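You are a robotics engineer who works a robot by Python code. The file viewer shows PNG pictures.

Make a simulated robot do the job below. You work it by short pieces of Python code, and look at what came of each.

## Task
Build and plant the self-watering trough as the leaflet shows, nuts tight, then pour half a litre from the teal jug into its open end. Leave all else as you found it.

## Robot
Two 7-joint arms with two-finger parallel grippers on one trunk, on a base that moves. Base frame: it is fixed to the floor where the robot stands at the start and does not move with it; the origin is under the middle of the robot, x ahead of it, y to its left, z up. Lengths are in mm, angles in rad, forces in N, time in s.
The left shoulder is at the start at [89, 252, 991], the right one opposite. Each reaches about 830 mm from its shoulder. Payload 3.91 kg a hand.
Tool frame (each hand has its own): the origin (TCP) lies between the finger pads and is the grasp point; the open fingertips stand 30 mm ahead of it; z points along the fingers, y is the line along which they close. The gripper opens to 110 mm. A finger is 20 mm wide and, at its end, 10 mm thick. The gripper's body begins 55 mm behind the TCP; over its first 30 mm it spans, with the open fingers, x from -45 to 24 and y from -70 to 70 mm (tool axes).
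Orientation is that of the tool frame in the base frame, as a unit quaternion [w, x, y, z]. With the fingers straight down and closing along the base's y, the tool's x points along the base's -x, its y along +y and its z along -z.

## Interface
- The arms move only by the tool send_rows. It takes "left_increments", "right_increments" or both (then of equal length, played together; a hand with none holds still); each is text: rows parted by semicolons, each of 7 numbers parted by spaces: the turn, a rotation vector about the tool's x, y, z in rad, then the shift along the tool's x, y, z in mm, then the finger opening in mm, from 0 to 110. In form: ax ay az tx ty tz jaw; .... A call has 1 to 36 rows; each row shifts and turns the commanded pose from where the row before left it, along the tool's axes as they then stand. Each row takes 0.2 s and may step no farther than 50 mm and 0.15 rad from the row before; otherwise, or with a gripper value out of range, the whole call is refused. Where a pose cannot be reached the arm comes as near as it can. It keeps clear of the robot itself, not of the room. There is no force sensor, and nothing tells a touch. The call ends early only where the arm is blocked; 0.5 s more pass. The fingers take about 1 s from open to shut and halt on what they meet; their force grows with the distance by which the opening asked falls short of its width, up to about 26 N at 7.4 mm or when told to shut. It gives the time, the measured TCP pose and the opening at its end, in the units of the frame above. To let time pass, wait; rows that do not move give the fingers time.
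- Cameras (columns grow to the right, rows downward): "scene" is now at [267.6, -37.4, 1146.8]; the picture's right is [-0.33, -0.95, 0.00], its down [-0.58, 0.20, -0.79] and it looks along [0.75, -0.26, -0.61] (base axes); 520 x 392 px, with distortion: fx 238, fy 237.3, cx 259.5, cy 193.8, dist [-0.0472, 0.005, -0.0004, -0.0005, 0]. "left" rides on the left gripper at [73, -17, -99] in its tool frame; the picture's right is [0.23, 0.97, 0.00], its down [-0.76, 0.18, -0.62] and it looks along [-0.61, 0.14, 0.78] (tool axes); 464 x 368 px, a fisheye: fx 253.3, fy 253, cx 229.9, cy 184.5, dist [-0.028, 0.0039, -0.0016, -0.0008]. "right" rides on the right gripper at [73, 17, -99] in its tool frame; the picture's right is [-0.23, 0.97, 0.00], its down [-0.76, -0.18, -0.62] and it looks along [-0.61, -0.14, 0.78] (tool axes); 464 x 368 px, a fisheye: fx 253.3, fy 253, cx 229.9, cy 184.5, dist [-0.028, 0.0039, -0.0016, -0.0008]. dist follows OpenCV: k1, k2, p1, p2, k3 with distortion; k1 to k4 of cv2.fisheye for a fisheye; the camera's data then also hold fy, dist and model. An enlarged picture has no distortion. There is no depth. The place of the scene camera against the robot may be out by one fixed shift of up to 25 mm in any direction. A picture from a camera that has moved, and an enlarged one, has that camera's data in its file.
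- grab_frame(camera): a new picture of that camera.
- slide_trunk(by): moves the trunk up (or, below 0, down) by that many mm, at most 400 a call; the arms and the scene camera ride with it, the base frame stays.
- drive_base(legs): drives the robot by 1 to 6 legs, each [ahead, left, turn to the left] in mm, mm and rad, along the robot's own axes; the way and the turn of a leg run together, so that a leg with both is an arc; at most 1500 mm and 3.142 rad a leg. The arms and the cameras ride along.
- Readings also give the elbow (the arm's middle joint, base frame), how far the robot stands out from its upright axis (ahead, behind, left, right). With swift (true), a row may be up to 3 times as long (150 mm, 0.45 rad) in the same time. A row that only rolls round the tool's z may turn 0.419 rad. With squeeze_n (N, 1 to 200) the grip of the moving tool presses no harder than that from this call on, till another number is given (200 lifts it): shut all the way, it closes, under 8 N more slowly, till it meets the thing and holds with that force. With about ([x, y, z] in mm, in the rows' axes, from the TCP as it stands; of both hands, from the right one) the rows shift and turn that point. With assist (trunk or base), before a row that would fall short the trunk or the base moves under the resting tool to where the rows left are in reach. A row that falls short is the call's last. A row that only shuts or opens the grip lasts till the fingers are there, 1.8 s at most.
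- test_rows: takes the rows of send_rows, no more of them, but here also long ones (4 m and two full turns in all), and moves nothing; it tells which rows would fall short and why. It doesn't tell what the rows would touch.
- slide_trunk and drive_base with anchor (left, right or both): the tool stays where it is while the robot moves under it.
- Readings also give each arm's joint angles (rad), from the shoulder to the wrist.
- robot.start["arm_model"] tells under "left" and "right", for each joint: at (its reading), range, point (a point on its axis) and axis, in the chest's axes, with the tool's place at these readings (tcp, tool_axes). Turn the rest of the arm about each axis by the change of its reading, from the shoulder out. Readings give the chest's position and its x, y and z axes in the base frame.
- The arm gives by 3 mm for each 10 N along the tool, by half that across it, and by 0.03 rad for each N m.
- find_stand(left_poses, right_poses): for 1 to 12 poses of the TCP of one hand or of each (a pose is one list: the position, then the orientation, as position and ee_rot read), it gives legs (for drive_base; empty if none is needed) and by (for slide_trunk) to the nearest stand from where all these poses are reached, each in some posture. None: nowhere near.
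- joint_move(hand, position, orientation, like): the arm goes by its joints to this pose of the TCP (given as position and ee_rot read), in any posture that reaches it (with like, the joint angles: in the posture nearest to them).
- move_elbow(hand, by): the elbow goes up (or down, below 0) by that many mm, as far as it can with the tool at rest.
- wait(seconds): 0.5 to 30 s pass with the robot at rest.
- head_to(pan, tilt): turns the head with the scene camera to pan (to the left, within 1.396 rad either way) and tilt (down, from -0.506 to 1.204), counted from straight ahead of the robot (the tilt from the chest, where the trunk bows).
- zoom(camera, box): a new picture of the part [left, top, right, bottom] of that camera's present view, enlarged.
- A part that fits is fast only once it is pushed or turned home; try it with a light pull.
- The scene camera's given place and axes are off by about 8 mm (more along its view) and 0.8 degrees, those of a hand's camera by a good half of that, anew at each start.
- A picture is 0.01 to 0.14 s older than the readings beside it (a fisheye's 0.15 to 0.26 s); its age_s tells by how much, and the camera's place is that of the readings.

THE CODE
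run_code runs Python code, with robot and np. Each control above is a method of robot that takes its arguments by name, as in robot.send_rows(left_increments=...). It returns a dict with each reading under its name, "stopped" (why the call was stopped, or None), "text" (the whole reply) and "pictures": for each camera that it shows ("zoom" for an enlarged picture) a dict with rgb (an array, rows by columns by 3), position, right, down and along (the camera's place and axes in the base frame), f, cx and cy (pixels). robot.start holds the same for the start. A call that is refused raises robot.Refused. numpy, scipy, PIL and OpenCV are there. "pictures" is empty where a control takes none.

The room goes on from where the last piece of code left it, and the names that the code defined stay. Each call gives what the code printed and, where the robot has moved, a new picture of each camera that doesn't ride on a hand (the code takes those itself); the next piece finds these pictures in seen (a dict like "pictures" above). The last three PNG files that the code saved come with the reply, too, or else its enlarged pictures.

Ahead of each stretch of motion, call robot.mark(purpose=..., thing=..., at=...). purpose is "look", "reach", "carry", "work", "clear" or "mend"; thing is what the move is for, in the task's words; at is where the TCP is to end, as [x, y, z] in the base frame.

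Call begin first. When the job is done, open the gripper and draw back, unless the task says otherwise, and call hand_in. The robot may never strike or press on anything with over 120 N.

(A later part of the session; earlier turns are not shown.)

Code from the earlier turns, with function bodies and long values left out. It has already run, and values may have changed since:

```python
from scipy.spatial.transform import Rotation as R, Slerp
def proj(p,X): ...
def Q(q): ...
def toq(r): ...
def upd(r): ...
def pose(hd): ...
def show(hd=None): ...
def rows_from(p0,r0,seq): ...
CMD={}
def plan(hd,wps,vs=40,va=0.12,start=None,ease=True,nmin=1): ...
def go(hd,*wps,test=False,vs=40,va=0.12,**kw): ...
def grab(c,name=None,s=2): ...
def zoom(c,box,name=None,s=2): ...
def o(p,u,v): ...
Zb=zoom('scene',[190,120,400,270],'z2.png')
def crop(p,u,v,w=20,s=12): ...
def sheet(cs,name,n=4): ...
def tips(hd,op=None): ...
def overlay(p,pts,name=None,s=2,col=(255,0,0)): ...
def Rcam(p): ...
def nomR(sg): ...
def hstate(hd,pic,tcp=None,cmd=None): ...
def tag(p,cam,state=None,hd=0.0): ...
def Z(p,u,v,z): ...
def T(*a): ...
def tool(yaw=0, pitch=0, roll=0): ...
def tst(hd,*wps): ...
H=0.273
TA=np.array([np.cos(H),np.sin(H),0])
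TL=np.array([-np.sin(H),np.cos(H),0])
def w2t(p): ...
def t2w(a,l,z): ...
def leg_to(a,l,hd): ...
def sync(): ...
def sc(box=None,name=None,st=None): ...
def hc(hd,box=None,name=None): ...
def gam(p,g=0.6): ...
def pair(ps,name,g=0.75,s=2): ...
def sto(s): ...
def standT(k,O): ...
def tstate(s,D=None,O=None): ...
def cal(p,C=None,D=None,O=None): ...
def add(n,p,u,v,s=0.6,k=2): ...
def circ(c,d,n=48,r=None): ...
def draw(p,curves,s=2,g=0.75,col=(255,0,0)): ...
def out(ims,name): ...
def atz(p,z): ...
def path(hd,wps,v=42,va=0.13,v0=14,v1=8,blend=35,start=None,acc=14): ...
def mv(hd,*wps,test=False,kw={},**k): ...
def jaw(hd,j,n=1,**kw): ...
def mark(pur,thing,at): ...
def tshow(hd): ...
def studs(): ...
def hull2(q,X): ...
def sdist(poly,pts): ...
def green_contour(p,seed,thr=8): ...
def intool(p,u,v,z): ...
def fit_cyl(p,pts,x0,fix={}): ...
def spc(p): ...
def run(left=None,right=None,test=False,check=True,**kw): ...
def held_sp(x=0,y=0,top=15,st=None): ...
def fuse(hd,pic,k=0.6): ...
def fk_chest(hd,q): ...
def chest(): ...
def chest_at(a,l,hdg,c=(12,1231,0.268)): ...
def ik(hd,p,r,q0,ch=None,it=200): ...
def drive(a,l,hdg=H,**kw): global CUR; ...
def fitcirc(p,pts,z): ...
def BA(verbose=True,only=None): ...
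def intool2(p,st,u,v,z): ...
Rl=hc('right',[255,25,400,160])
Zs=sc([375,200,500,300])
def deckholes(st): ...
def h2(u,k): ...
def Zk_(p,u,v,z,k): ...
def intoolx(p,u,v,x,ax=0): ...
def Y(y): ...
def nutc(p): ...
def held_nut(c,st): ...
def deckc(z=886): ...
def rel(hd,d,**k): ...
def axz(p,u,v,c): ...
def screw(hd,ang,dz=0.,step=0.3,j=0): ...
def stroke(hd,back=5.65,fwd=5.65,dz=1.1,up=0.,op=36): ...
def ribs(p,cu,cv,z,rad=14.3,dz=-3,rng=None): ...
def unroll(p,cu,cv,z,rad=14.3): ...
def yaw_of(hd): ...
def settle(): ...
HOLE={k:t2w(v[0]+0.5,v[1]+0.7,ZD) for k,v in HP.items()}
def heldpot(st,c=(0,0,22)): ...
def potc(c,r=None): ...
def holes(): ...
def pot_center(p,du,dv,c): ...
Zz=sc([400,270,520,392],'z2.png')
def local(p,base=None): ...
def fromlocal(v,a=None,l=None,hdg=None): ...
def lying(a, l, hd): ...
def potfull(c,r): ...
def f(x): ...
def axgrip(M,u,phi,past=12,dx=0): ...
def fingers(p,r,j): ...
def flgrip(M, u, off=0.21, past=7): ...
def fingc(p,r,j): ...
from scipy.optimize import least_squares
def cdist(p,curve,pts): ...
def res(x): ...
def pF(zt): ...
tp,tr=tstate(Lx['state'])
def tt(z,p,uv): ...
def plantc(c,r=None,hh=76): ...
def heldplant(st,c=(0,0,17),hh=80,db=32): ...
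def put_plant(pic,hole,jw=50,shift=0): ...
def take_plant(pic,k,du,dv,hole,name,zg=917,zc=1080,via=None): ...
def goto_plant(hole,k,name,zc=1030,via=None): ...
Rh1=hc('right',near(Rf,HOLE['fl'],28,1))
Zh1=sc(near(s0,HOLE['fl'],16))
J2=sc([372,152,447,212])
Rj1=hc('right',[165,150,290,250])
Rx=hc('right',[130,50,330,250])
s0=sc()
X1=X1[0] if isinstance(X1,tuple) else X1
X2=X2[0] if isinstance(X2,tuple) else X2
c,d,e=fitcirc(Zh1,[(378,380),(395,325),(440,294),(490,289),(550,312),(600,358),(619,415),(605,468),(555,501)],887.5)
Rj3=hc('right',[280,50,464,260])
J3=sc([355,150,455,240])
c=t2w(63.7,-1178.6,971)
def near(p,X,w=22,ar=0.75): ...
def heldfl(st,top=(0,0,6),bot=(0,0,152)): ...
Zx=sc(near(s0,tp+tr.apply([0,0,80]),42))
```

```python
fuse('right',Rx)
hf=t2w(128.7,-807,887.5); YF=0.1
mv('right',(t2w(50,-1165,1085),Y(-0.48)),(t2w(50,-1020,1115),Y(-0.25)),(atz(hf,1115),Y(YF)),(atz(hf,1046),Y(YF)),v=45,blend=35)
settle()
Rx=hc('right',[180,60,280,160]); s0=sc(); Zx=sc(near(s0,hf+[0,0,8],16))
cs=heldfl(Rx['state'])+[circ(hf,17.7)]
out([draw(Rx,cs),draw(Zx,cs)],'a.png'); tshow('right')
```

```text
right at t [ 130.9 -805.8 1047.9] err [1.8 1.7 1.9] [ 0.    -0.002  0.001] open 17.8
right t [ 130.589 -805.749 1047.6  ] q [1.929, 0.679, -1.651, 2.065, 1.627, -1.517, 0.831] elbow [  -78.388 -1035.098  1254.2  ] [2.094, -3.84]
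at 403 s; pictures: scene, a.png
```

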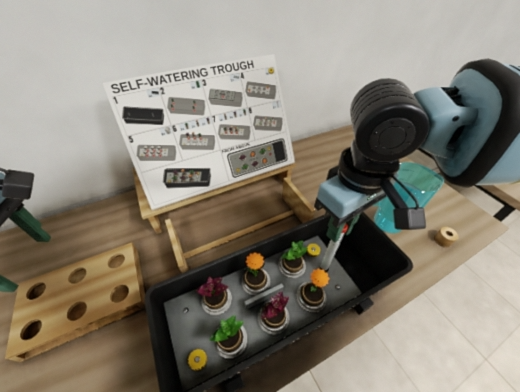

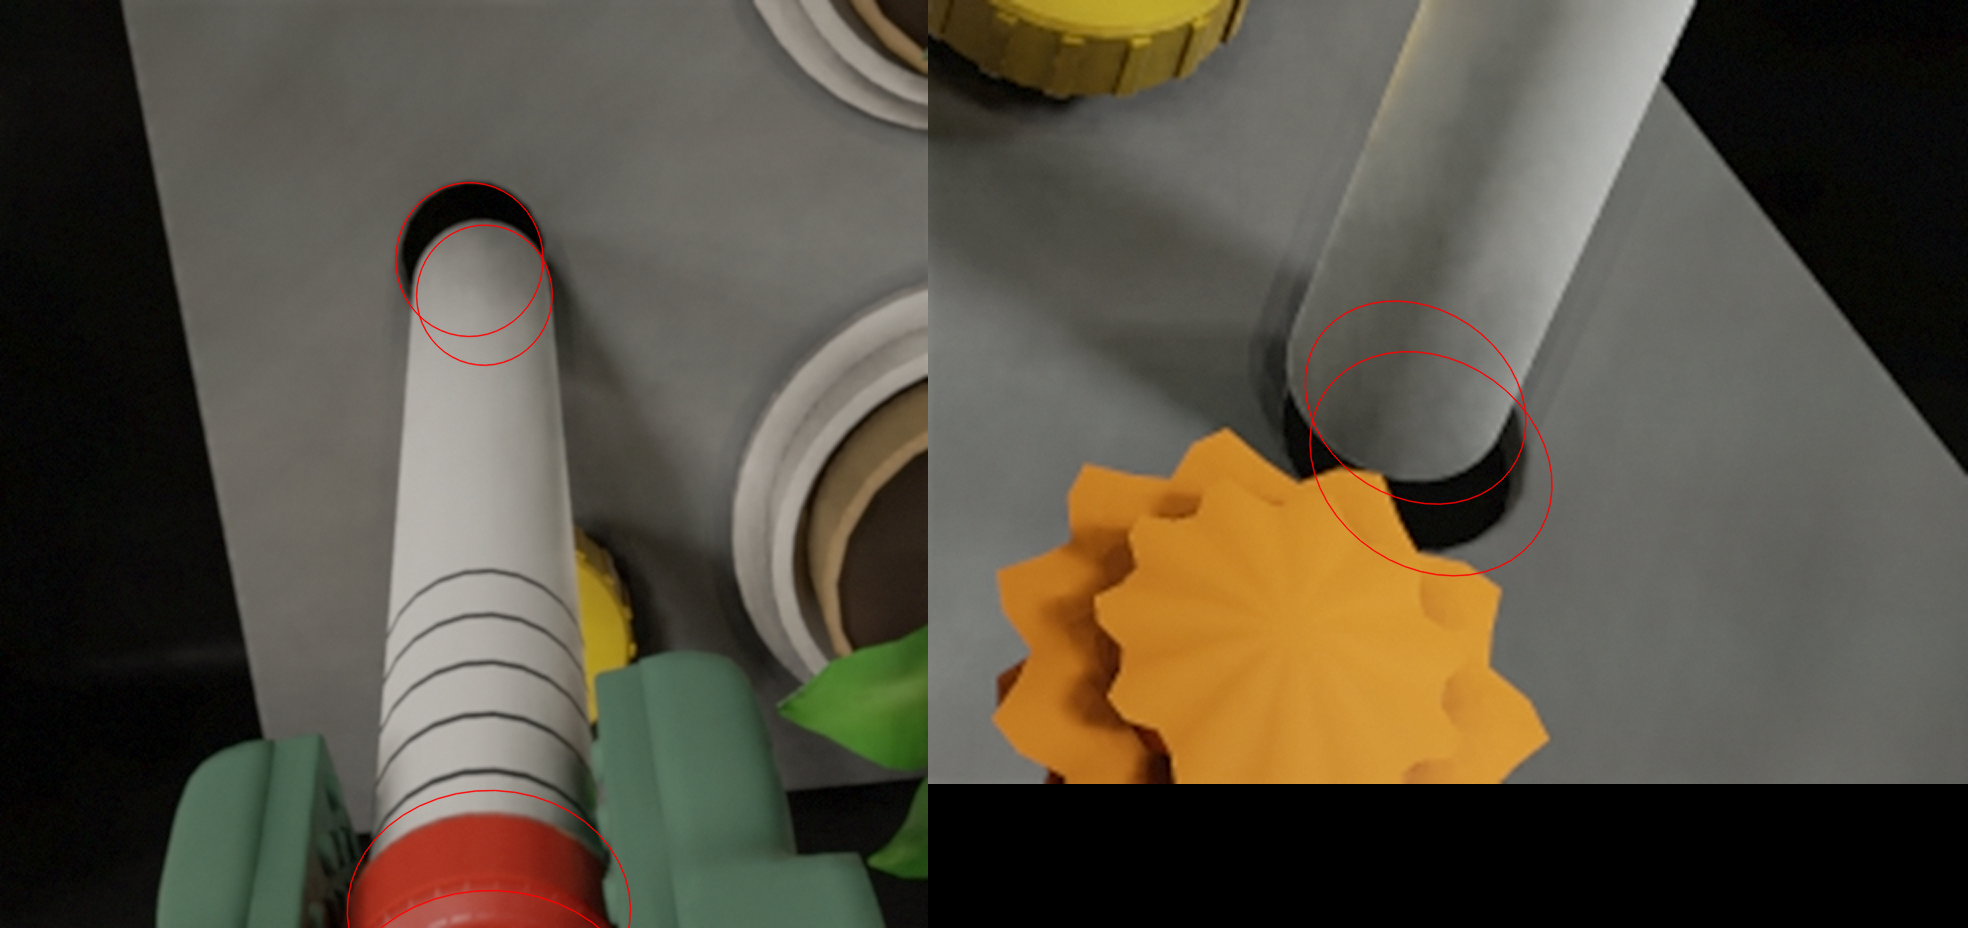

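```python
fuse('right',Rx,k=0.0)
hf2=t2w(129.3,-806.6,0)
mv('right',(atz(hf2,1041.5),CMD['right'][1]),v=4,v0=3,v1=3)
settle()
Rx=hc('right',[195,62,265,132]); s0=sc(); Zx=sc(near(s0,hf+[0,0,4],16))
cs=heldfl(Rx['state'],bot=(0.6,-0.3,152))+[circ(hf,17.7)]
out([draw(Rx,cs),draw(Zx,cs)],'a.png'); tshow('right')
```

```text
right at t [ 129.8 -808.8 1042.1] err [ 1.1 -1.9  0.6] [ 0.    -0.002  0.001] open 17.8
right t [ 129.876 -808.665 1042.2  ] q [1.92, 0.686, -1.656, 2.068, 1.616, -1.511, 0.827] elbow [  -78.446 -1031.967  1251.9  ] [2.094, -3.84]
at 404 s; pictures: scene, a.png
```

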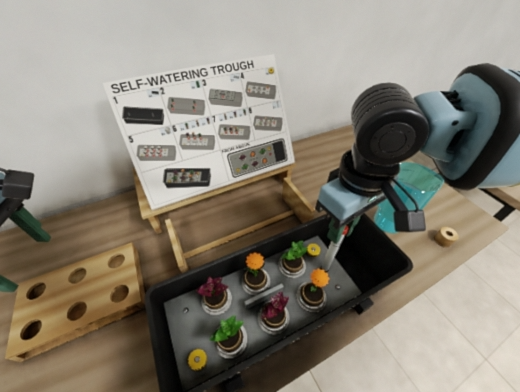

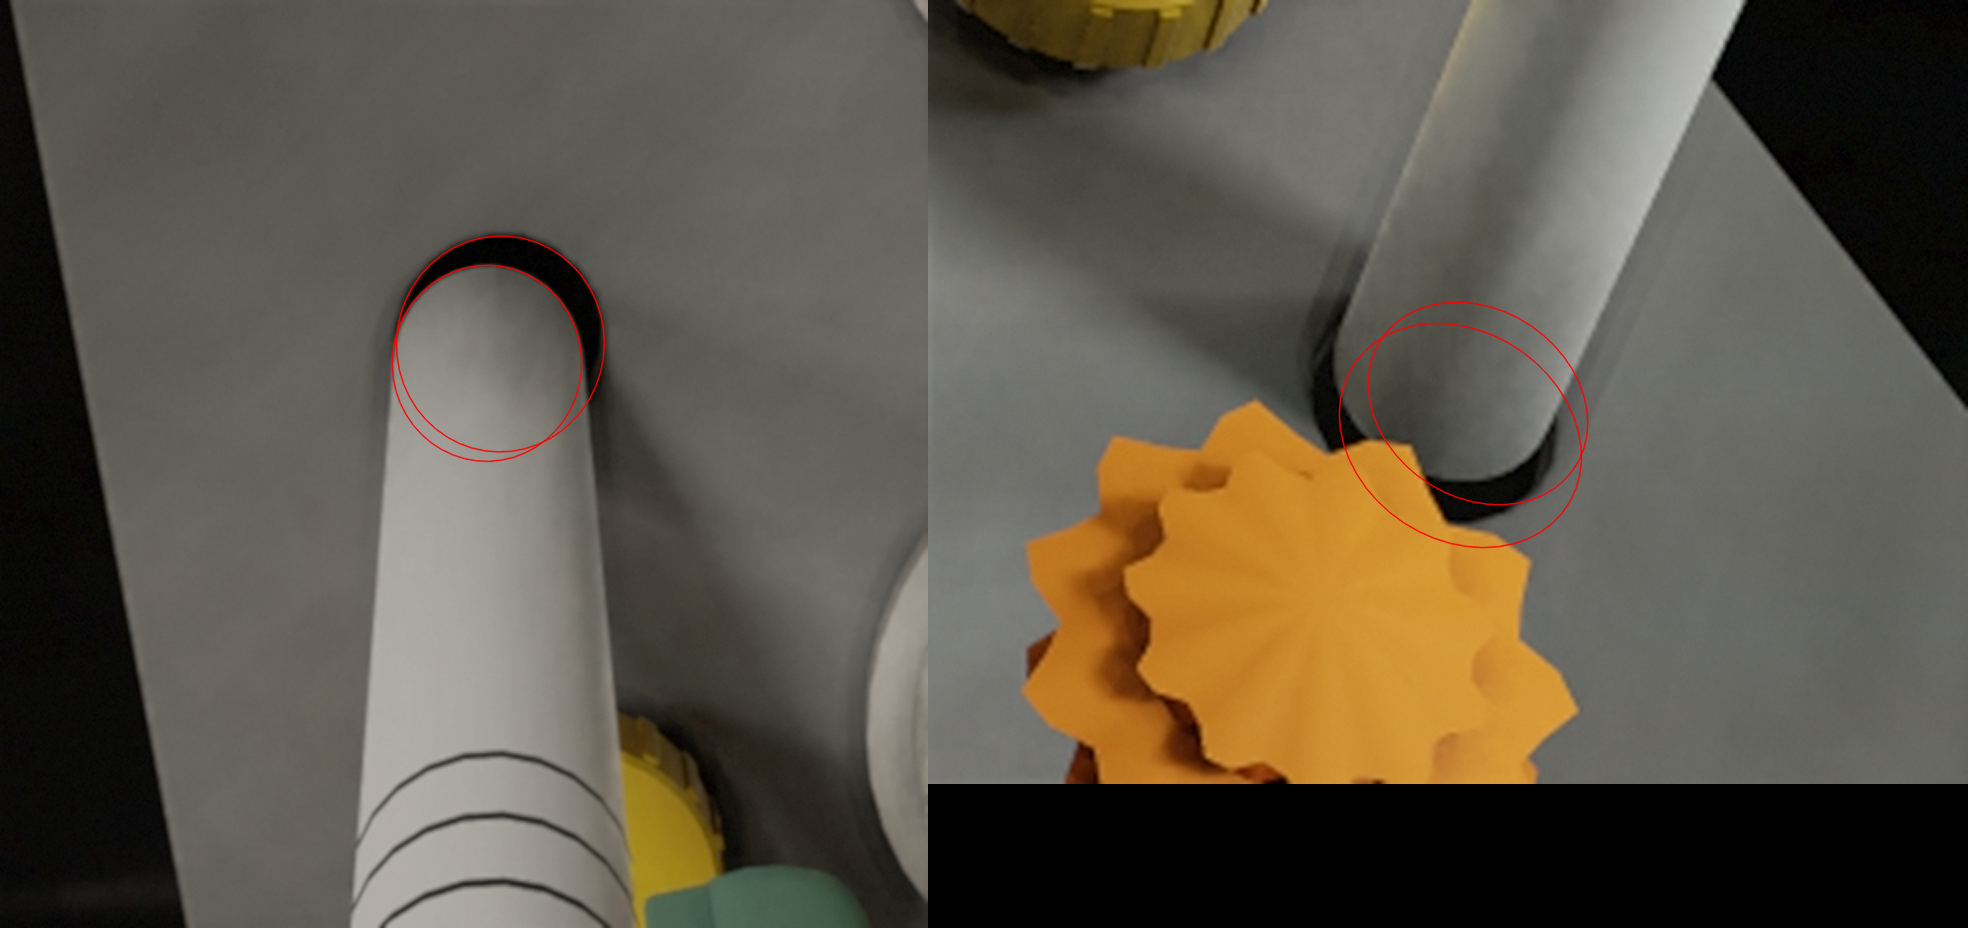

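```python
p0,r0,j0=CMD['right']; d=TL*1.1-TA*0.4
run(right=[(p0+d+[0,0,-1],r0,j0),(p0+d+[0,0,-3],r0,j0),(p0+d+[0,0,-5],r0,j0),(p0+d+[0,0,-7.5],r0,j0)])
settle()
Rx=hc('right',[195,62,265,132]); s0=sc(); Zx=sc(near(s0,hf+[0,0,4],16))
cs=heldfl(Rx['state'],bot=(0.6,-0.3,152))+[circ(hf,17.7)]
out([draw(Rx,cs),draw(Zx,cs)],'a.png'); tshow('right')
```

```text
right at t [ 128.8 -806.9 1034.5] err [ 0.3 -1.4  0.5] [ 0.    -0.002  0.001] open 17.8
right t [ 129.017 -807.282 1034.6  ] q [1.908, 0.686, -1.663, 2.073, 1.599, -1.503, 0.833] elbow [  -77.059 -1037.028  1247.   ] [2.094, -3.84]
at 406 s; pictures: scene, a.png
```

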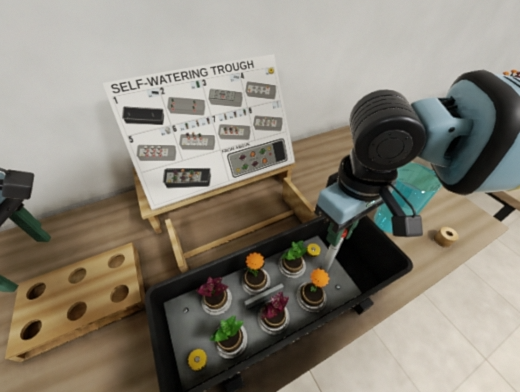

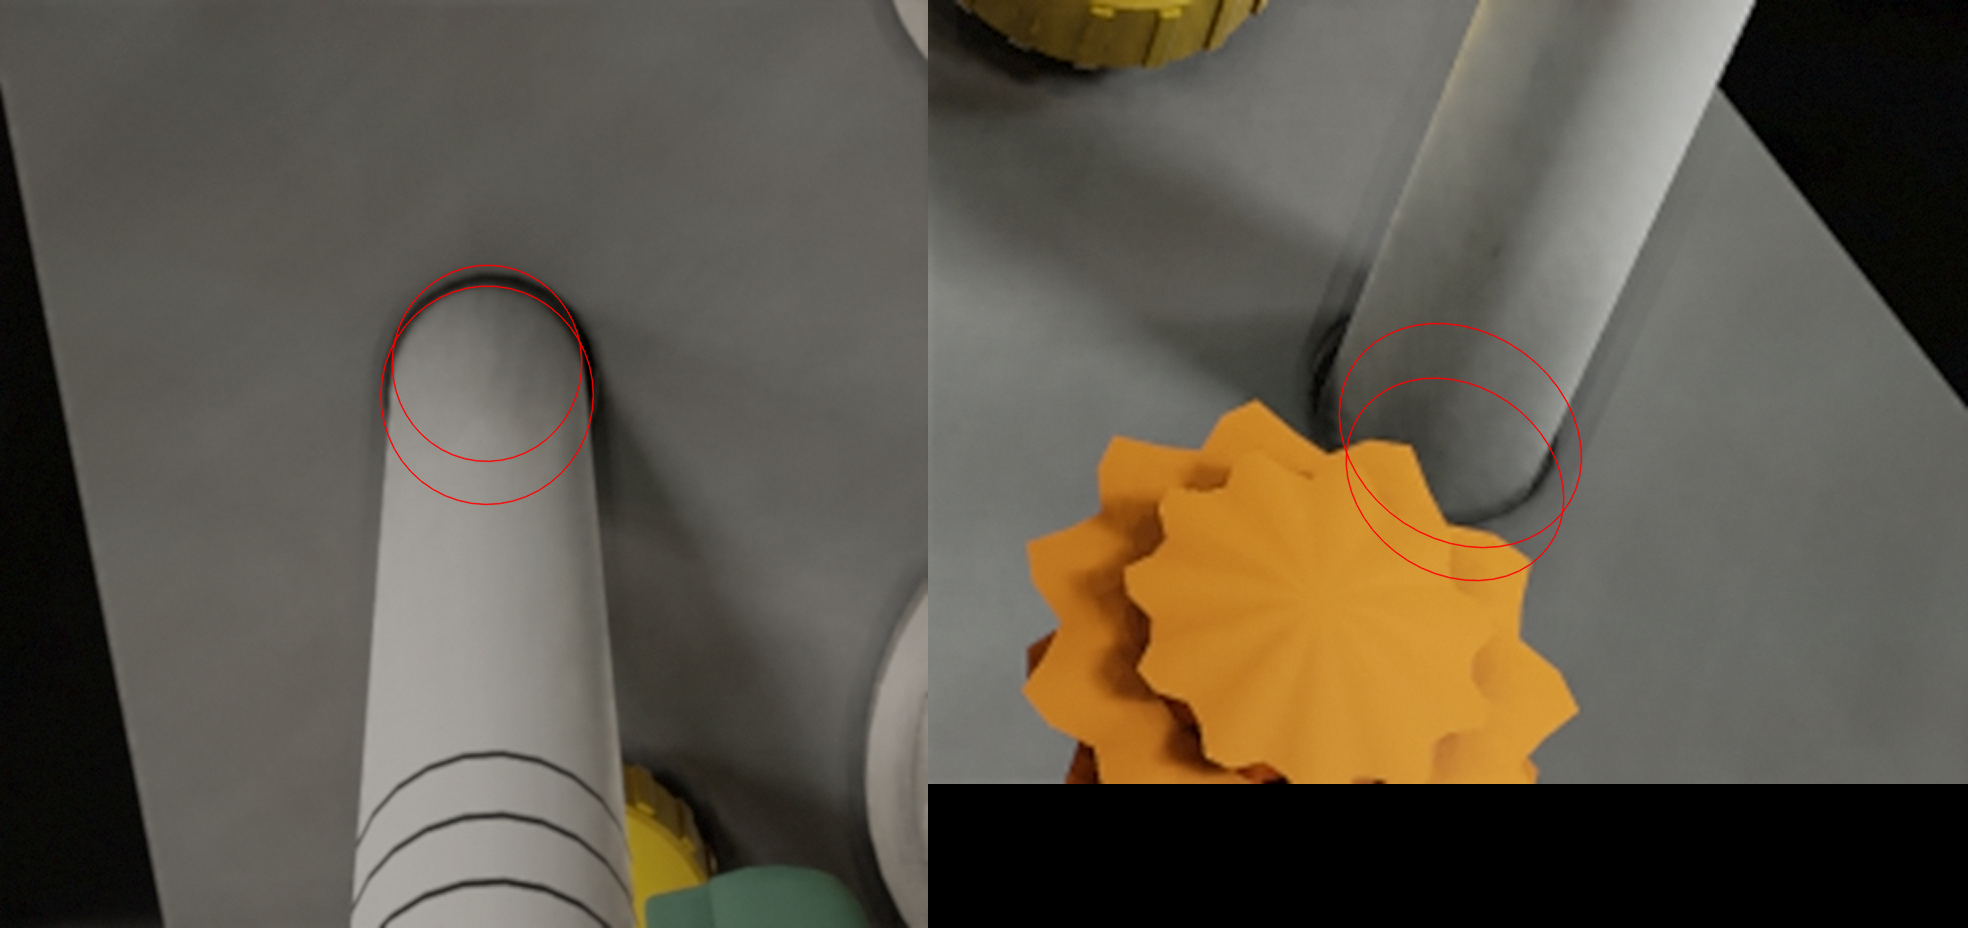

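```python
p0,r0,j0=CMD['right']
mv('right',(p0+[0,0,-53.5]+TA*0.3+TL*0.3,r0),v=14,v0=6,v1=4)
mark('clear','float',atz(hf,1060))
jaw('right',38,squeeze_n=200)
settle()
Rx=hc('right',[150,60,330,240]); s0=sc(); Zx=sc(near(s0,hf+[0,0,45],40))
cs=heldfl(Rx['state'],bot=(0.6,-0.3,152))+[circ(hf,17.7)]
out([draw(Rx,cs),draw(Zx,cs)],'a.png')
out([draw(J3,[],s=3,g=1)],'b.png'); out([draw(Zs,[],s=3,g=1)],'c.png')
```

```text
right at t [ 128.4 -806.   981.3] err [-0.6 -1.   0.8] [ 0.    -0.002  0.001] open 17.8
right at t [ 130.1 -806.4  981.2] err [ 1.2 -1.   0.7] [ 0.    -0.002  0.001] open 37.7
at 408 s; pictures: scene, a.png, b.png, c.png
```

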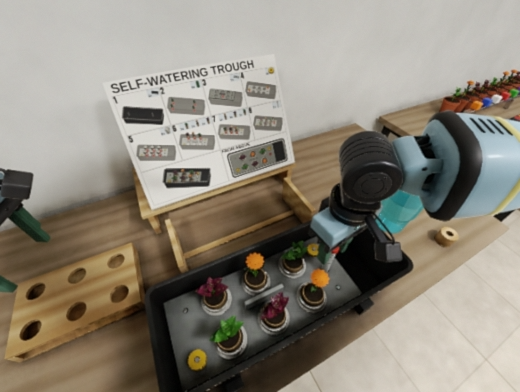

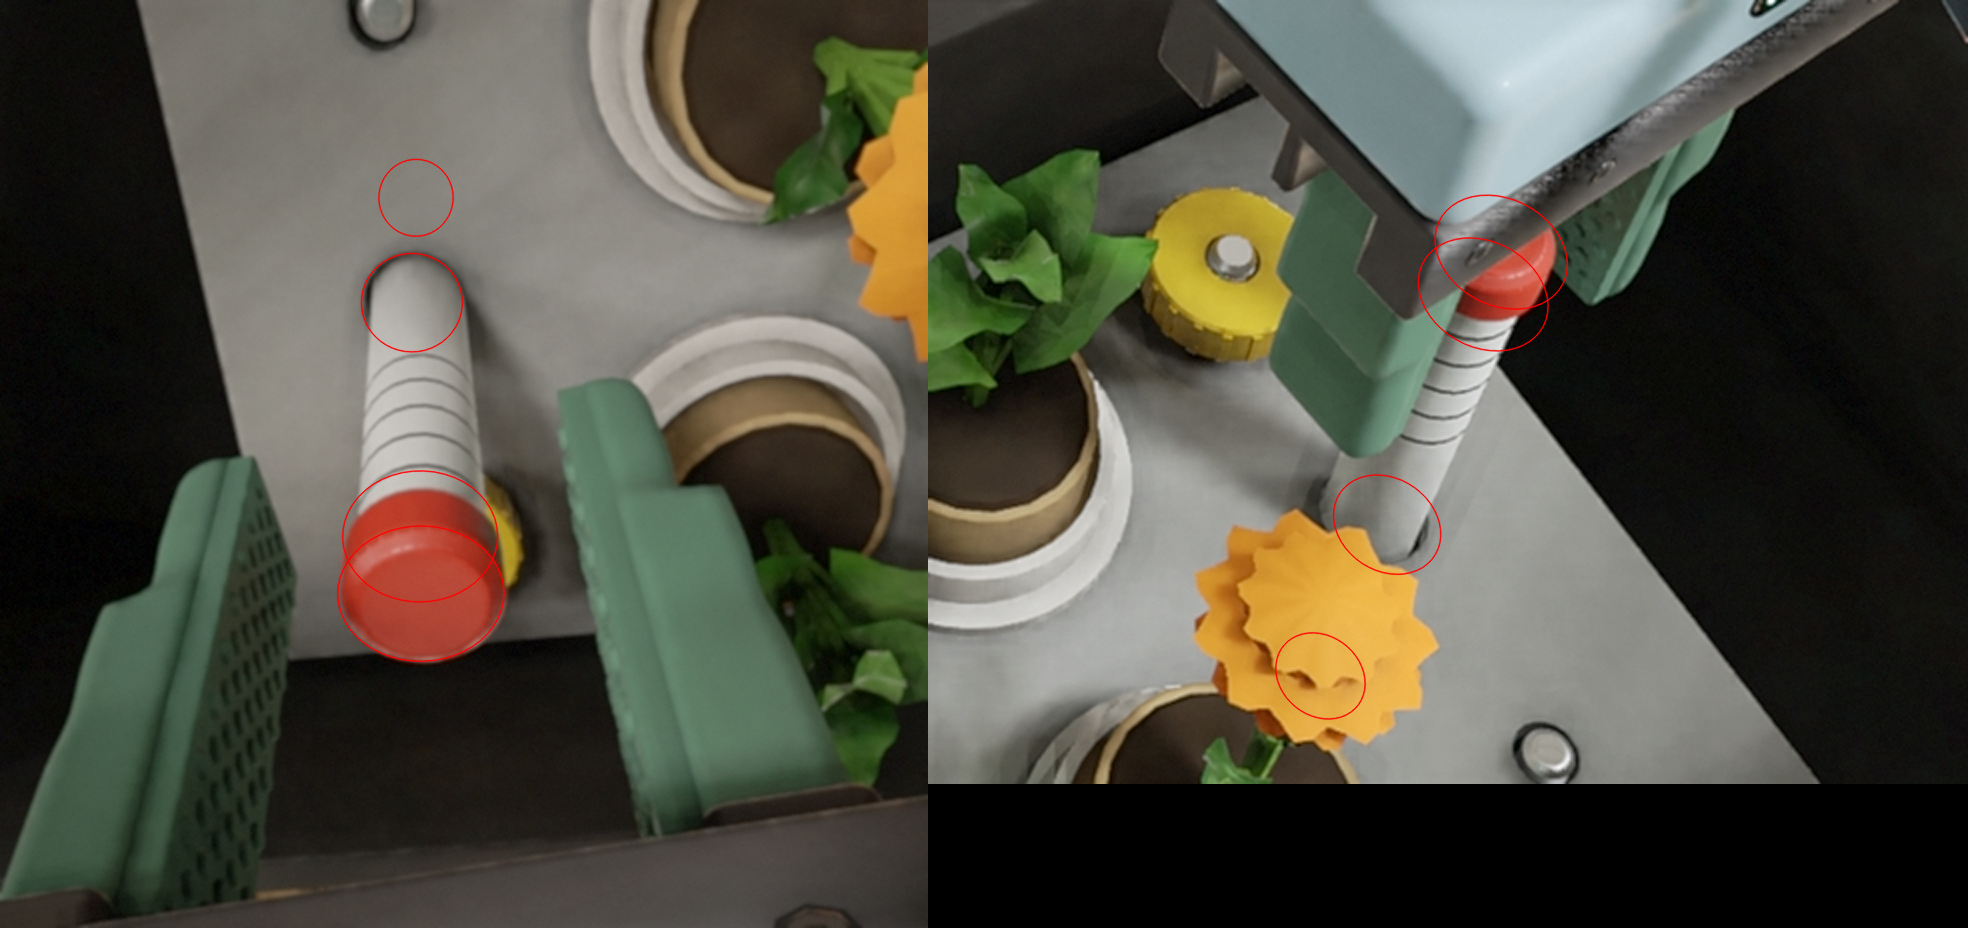

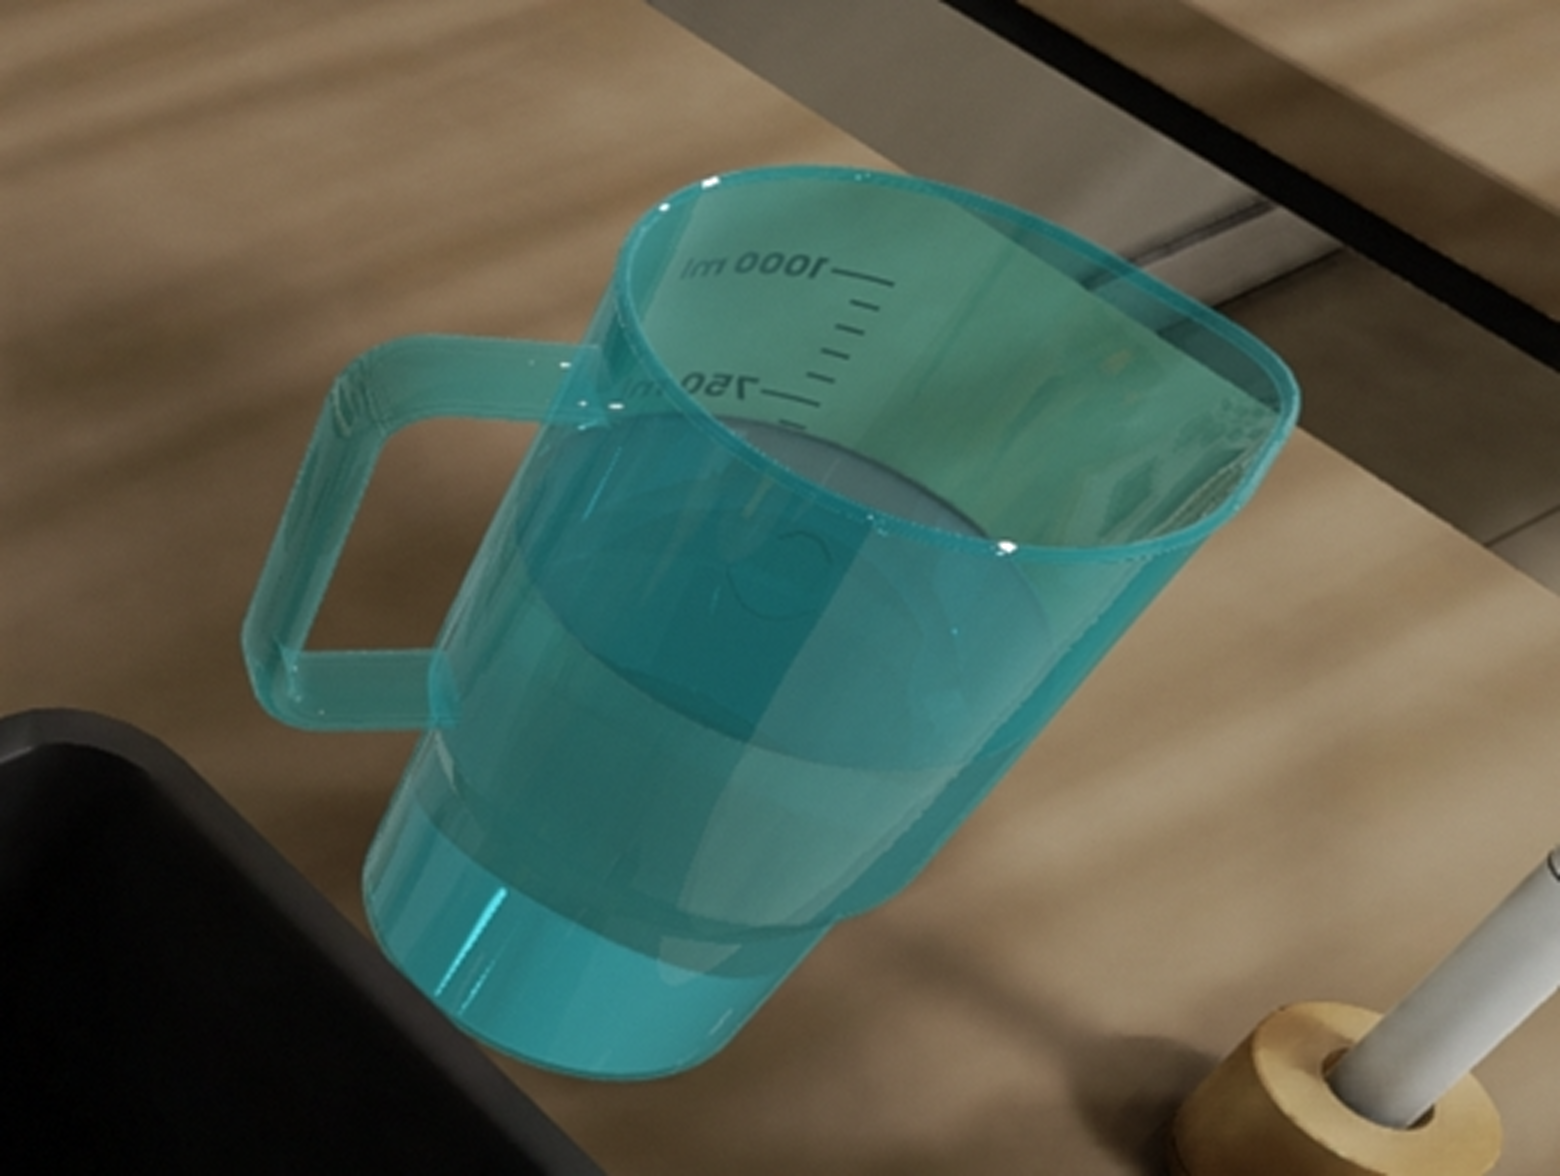

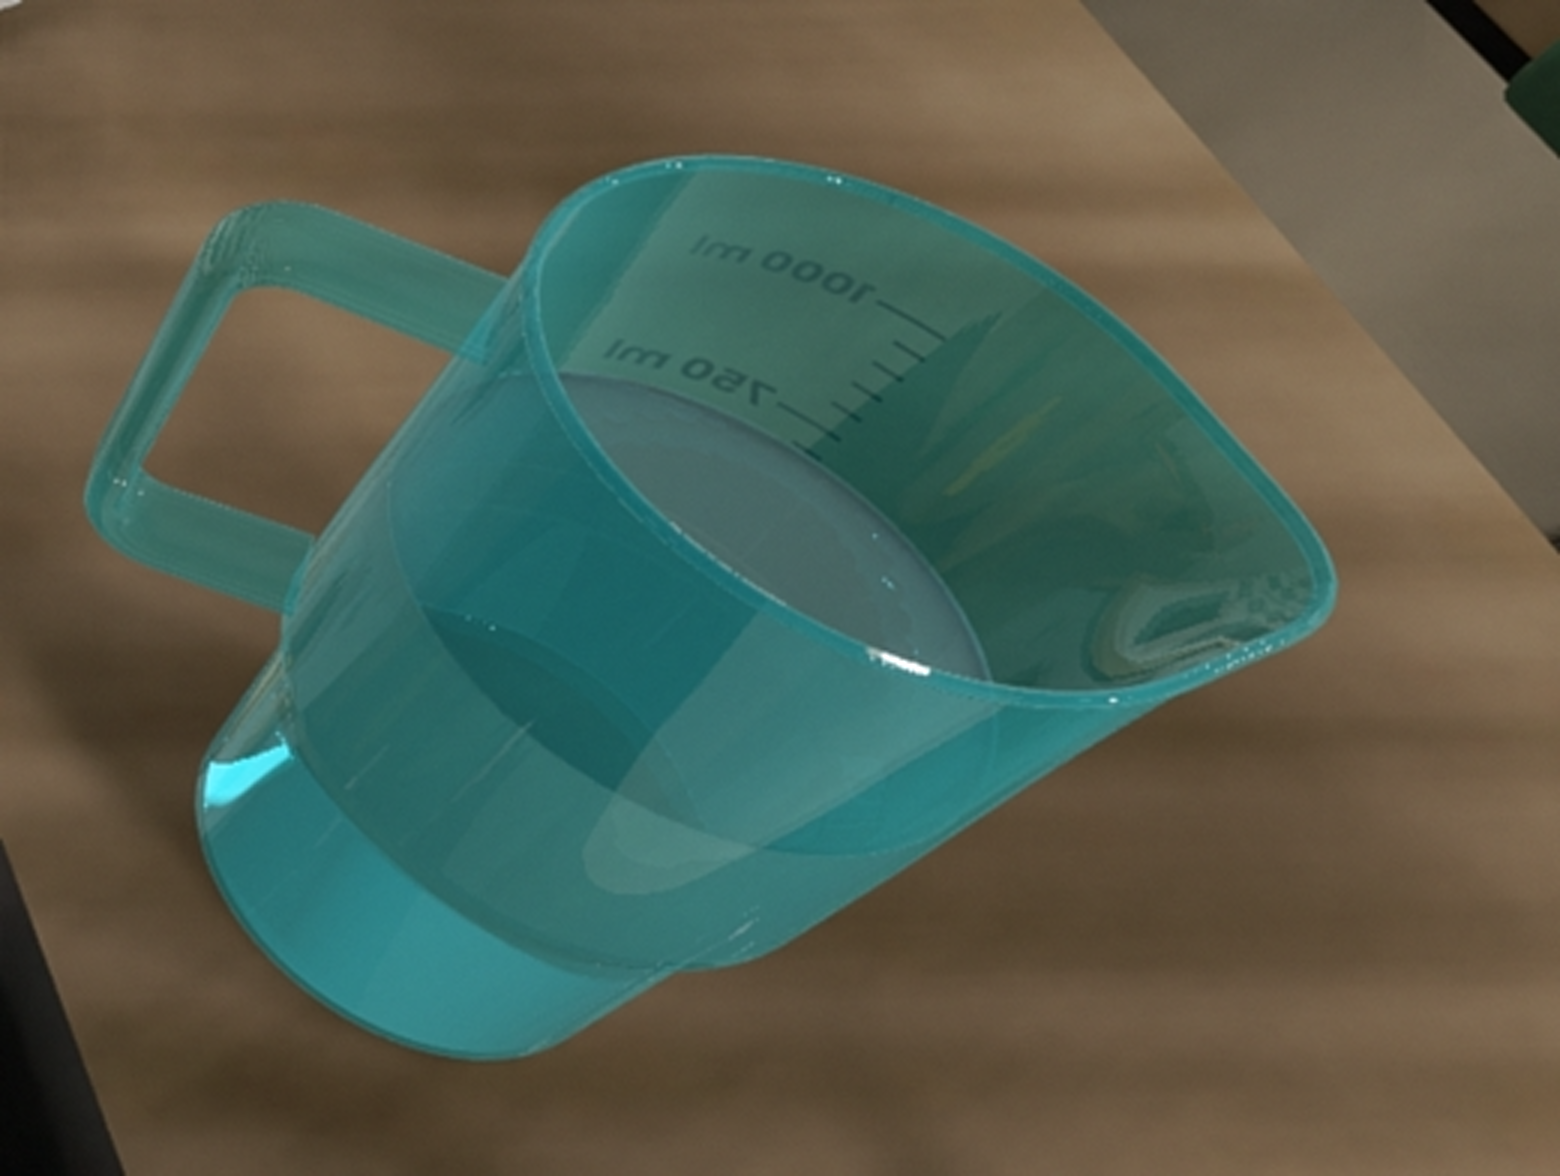

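```python
k=2/3
def T3(*a):
    X=T(*a); return w2t(X[0]).round(1),X[1]
print('spout tip',T3((J3,1298*k,400*k),(Zs,1335*k,597*k)))
print('1000 R',T3((J3,893*k,284*k),(Zs,945*k,338*k)),'1000 L',T3((J3,833*k,270*k),(Zs,879*k,299*k)))
print('750 R',T3((J3,819*k,404*k),(Zs,839*k,439*k)),'750 L',T3((J3,762*k,390*k),(Zs,777*k,403*k)))
print('handle inner low',T3((J3,305*k,651*k),(Zs,144*k,468*k)))
print(w2t(cal(J3)['position']),w2t(cal(Zs)['position']),w2t(cal(Rl)['position']),w2t(cal(Zb)['position']),w2t(cal(Zz)['position']))
out([draw(Rl,[]),draw(Rj3,[])],'a.png'); out([draw(Rj1,[]),draw(Zz,[])],'b.png')
im=draw(Zb,[],s=6)[100:900,2000:3000]; out([im],'c.png')
```

```text
spout tip (array([  147.2, -1153.8,   988.4]), [0.1, 0.1])
1000 R (array([  215.1, -1146.2,   966. ]), [1.4, 1.4]) 1000 L (array([  223.7, -1138.8,   966.3]), [1.2, 1.2])
750 R (array([  214. , -1144.2,   934.4]), [1.5, 1.5]) 750 L (array([  222.2, -1136.5,   934.8]), [1.6, 1.6])
handle inner low (array([  228. , -1026.1,   903.9]), [0.3, 0.3])
[ -15.423 -574.876 1364.659] [ -58.465 -731.493 1365.576] [   86.081 -1166.62   1216.731] [-312.012 -276.761 1381.34 ] [ -18.471 -744.416 1368.559]
at 408 s; pictures: a.png, b.png, c.png
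```

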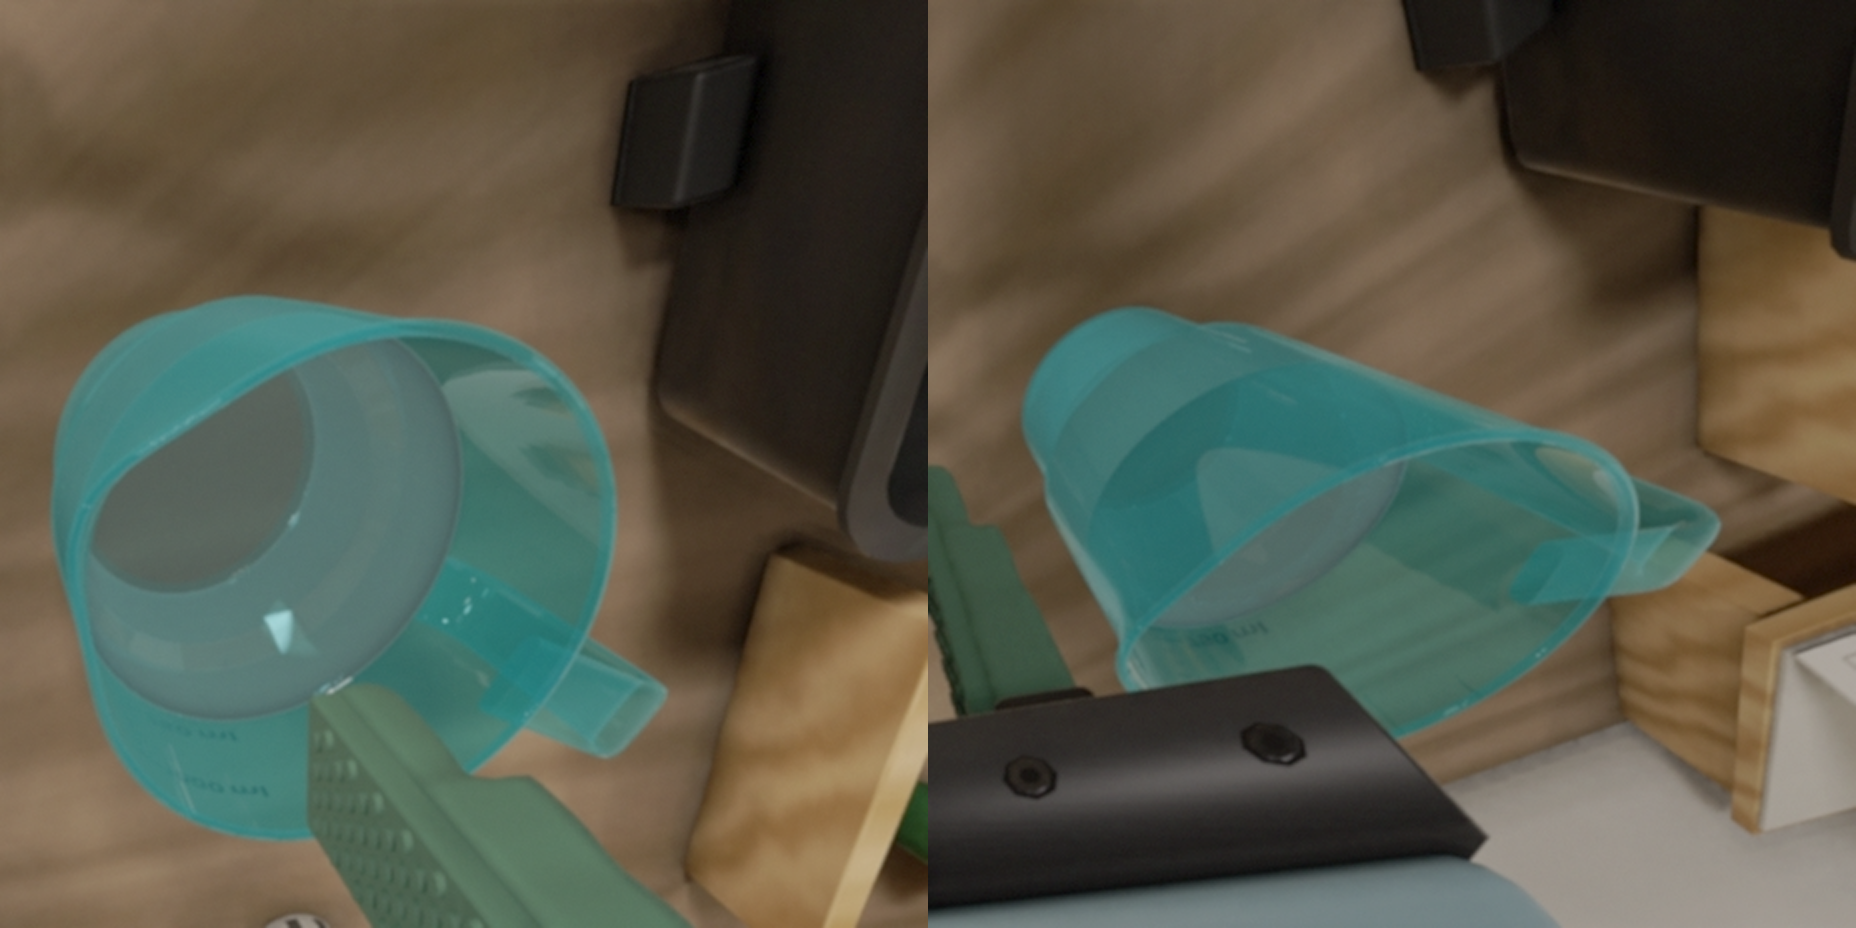

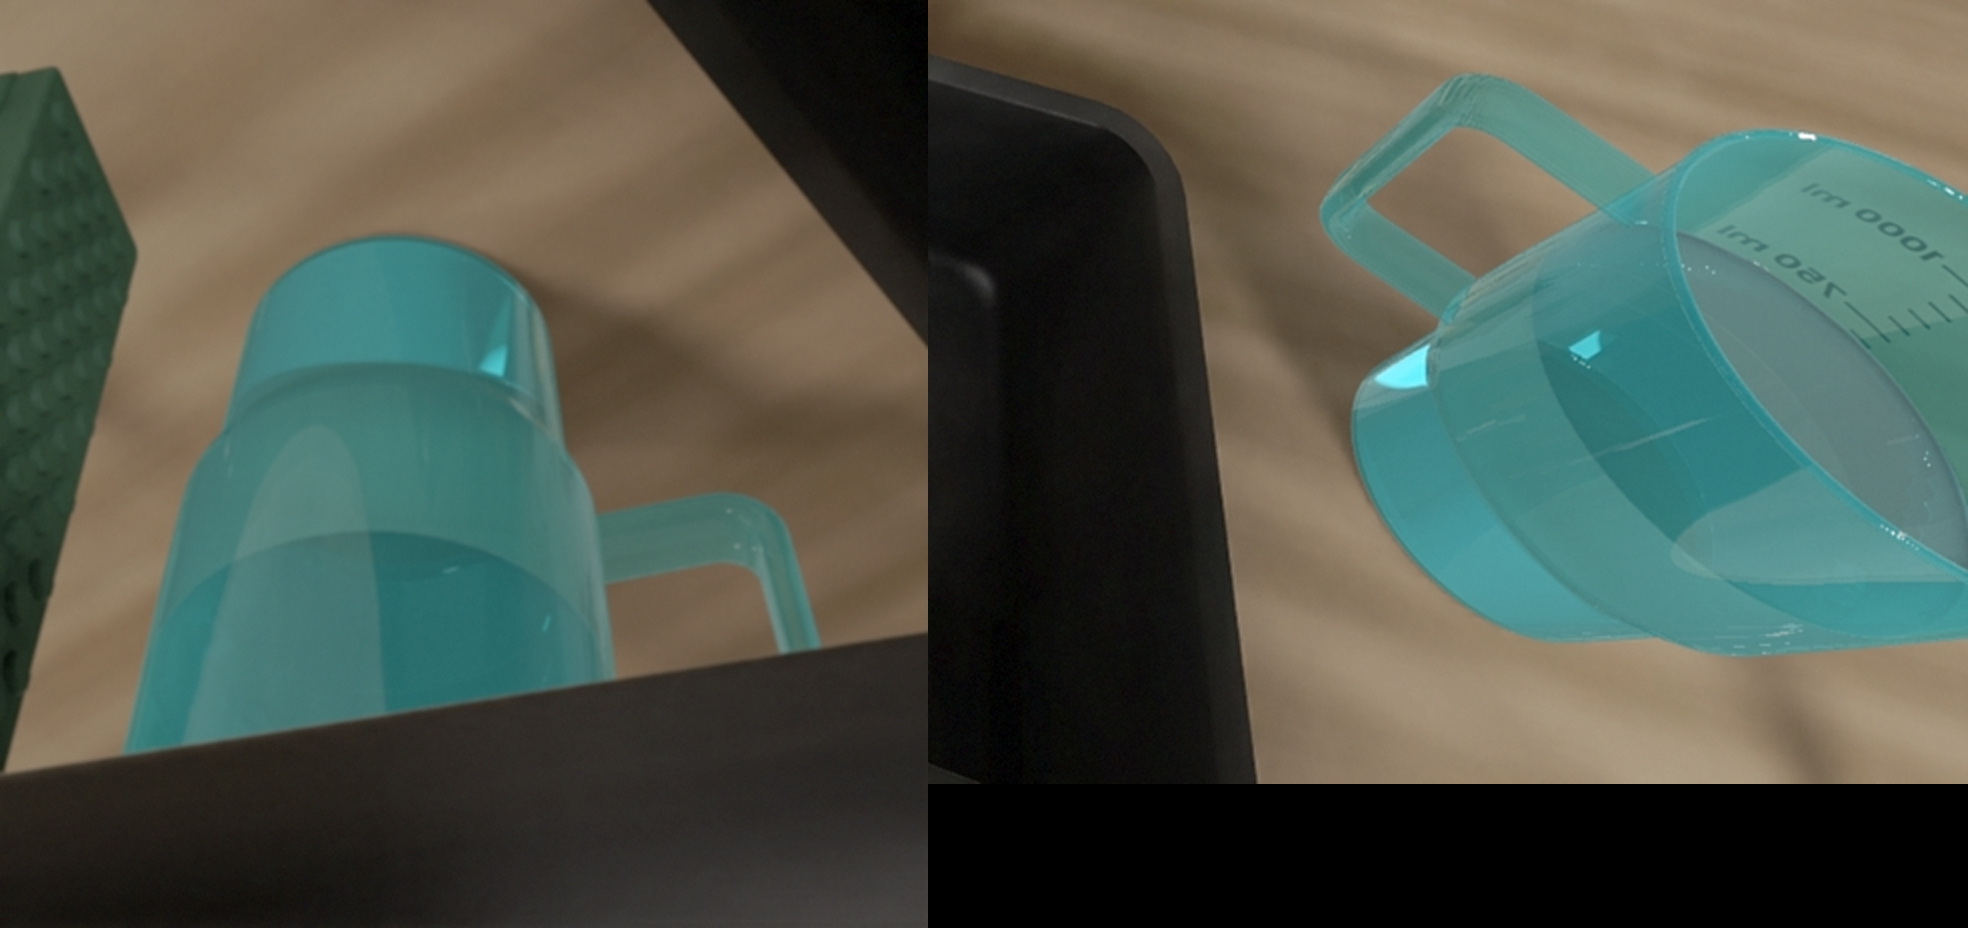

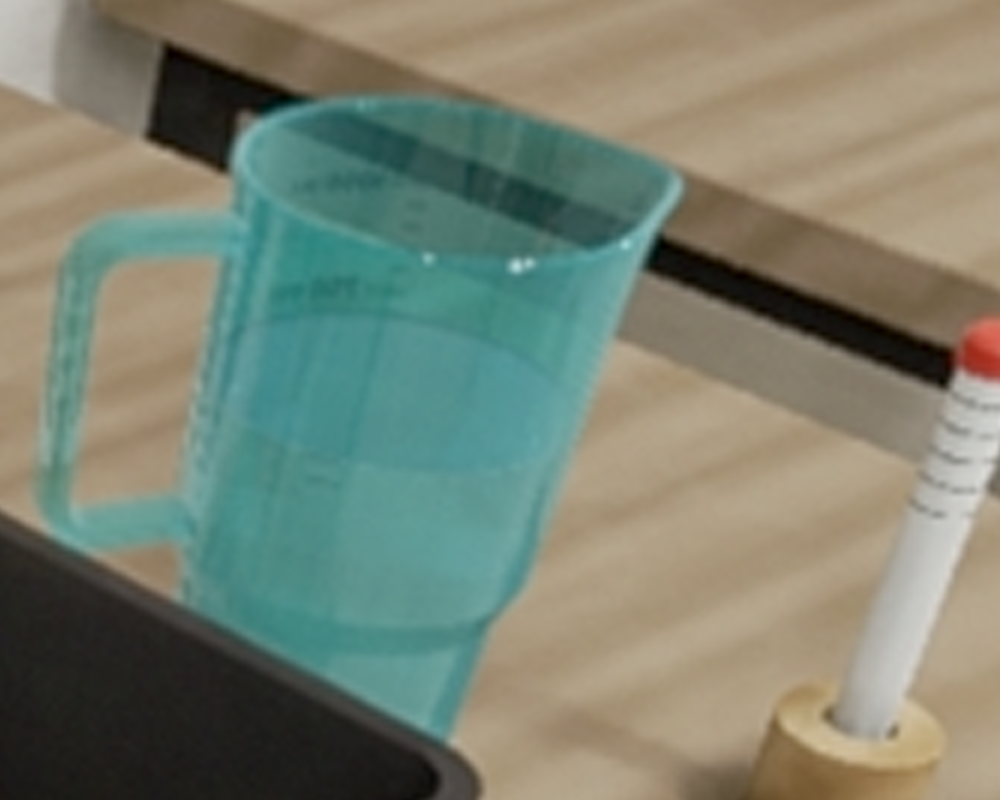

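```python
A=lambda L,k=1: np.array(L,float)*k
rim={'J3':A([(617,275),(640,220),(700,180),(800,165),(900,175),(1000,202),(630,330),(680,410),(760,475),(870,527)],k),
 'Zs':A([(523,290),(545,220),(620,168),(720,153),(850,175),(1000,243),(545,390),(620,490),(750,598)],k),
 'Rl':A([(400,318),(480,328),(560,370),(605,450),(617,520),(600,610),(550,697),(490,760),(280,840)]),
 'Rj3':A([(602,428),(672,447),(710,490),(702,560),(660,630),(590,690),(500,730)])}
bot={'J3':A([(362,885),(385,950),(470,1040),(560,1072),(640,1081),(700,1062)],k),'Zs':A([(196,800),(215,880),(290,975),(390,1040),(490,1061),(545,1048)],k),'Rj1':A([(255,305),(300,262),(390,233),(470,248),(535,295)]),'Rj3':A([(95,415),(110,365),(160,322),(210,307),(245,313)])}
wat={'J3':A([(720,415),(800,432),(900,474),(980,530),(535,580),(600,660),(700,725),(850,766),(950,768)],k),'Zs':A([(570,372),(680,392),(800,449),(900,530),(985,660),(395,540),(430,620),(560,752),(760,847),(880,855)],k),'Rl':A([(400,340),(445,400),(464,470),(440,570),(380,650),(300,705),(220,720),(130,695)]),'Rj1':A([(170,610),(250,555),(370,531),(480,549),(570,600)])}
def fitc(D,x0):
    f=lambda x: np.concatenate([cdist(globals()[n],circ(t2w(x[0],x[1],x[2]),x[3],n=90),P) for n,P in D.items()])
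    s=least_squares(f,x0,diff_step=1e-5); print(s.x.round(1),np.std(s.fun).round(1)); return s.x
for D,x0 in((rim,[185,-1100,990,112]),(bot,[185,-1100,821,80]),(wat,[185,-1100,930,100])):
    x=fitc(D,x0)
    for n,P in D.items():
        c,d,e=fitcirc(globals()[n],P,x[2]); print('  ',n,w2t(c).round(1),round(d,1),round(e,2))
```

```text
[  180.  -1093.7   996.7   108.9] 4.2
   J3 [  181.  -1094.    996.7] 111.2 0.48
   Zs [  179.4 -1093.5   996.7] 107.1 0.38
   Rl [  179.3 -1093.2   996.7] 106.7 0.27
   Rj3 [  180.6 -1092.6   996.7] 109.0 1.1
[  180.7 -1093.1   823.7    83.9] 3.3
   J3 [  181.6 -1090.    823.7] 79.3 0.55
   Zs [  178.  -1092.4   823.7] 80.7 0.19
   Rj1 [  180.2 -1092.3   823.7] 83.1 0.28
   Rj3 [  179.7 -1092.8   823.7] 82.5 0.49
[  179.6 -1093.7   935.7    98.5] 3.1
   J3 [  182.5 -1093.2   935.7] 97.8 0.3
   Zs [  178.8 -1094.1   935.7] 98.5 0.33
   Rl [  178.7 -1094.3   935.7] 99.0 0.38
   Rj1 [  181.5 -1093.7   935.7] 101.5 0.14
at 408 s; pictures: none, as the robot has not moved
```

```python
JP=dict(h=176,r0=41,r1=43.5,z1=58,r2=50.5,z2=68,r3=54,sp=13,ho=98,ht=158,hb=76,hw=20,hk=9,zw=115.3)
def jugframe(a,l,hd,z=820.3): return t2w(a,l,z),R.from_rotvec([0,0,H+hd])   # x toward the spout
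def rimc(P=JP):
    t=np.linspace(-np.pi,np.pi,120); r=P['r3']+P['sp']*np.exp(-(t/0.36)**2)
    return np.stack([r*np.cos(t),r*np.sin(t),0*t+P['h']],1)
def jugc(c,r,P=JP,water=True):
    cs=[circ([0,0,z],2*rr) for z,rr in((1,P['r0']),(P['z1'],P['r1']),(P['z2'],P['r2']))]+[rimc(P)]
    if water: cs.append(circ([0,0,P['zw']],99.5))
    for y in(-P['hw']/2,P['hw']/2):
        o,t,b,kk=P['ho'],P['ht'],P['hb'],P['hk']
        cs.append(np.array([[-53,y,t],[-o+12,y,t],[-o+3.5,y,t-3.5],[-o,y,t-12],[-o,y,b+12],[-o+3.5,y,b+3.5],[-o+12,y,b],[-51,y,b],[-51,y,b+kk],[-o+kk,y,b+kk],[-o+kk,y,t-kk],[-53,y,t-kk]],float))
    return [c+r.apply(x) for x in cs]
JC,JR=jugframe(180,-1093.3,np.radians(240))
def showj():
    cs=jugc(JC,JR)
    out([draw(J3,cs,s=1.9,g=1),draw(Zs,cs,s=1.9,g=1)],'a.png'); out([draw(Rl,cs),draw(Rj3,cs)],'b.png')
    out([draw(Rj1,cs),draw(Zb,cs,s=6)[100:900,2000:3000]],'c.png')
showj()
```

```text
at 408 s; pictures: a.png, b.png, c.png
```

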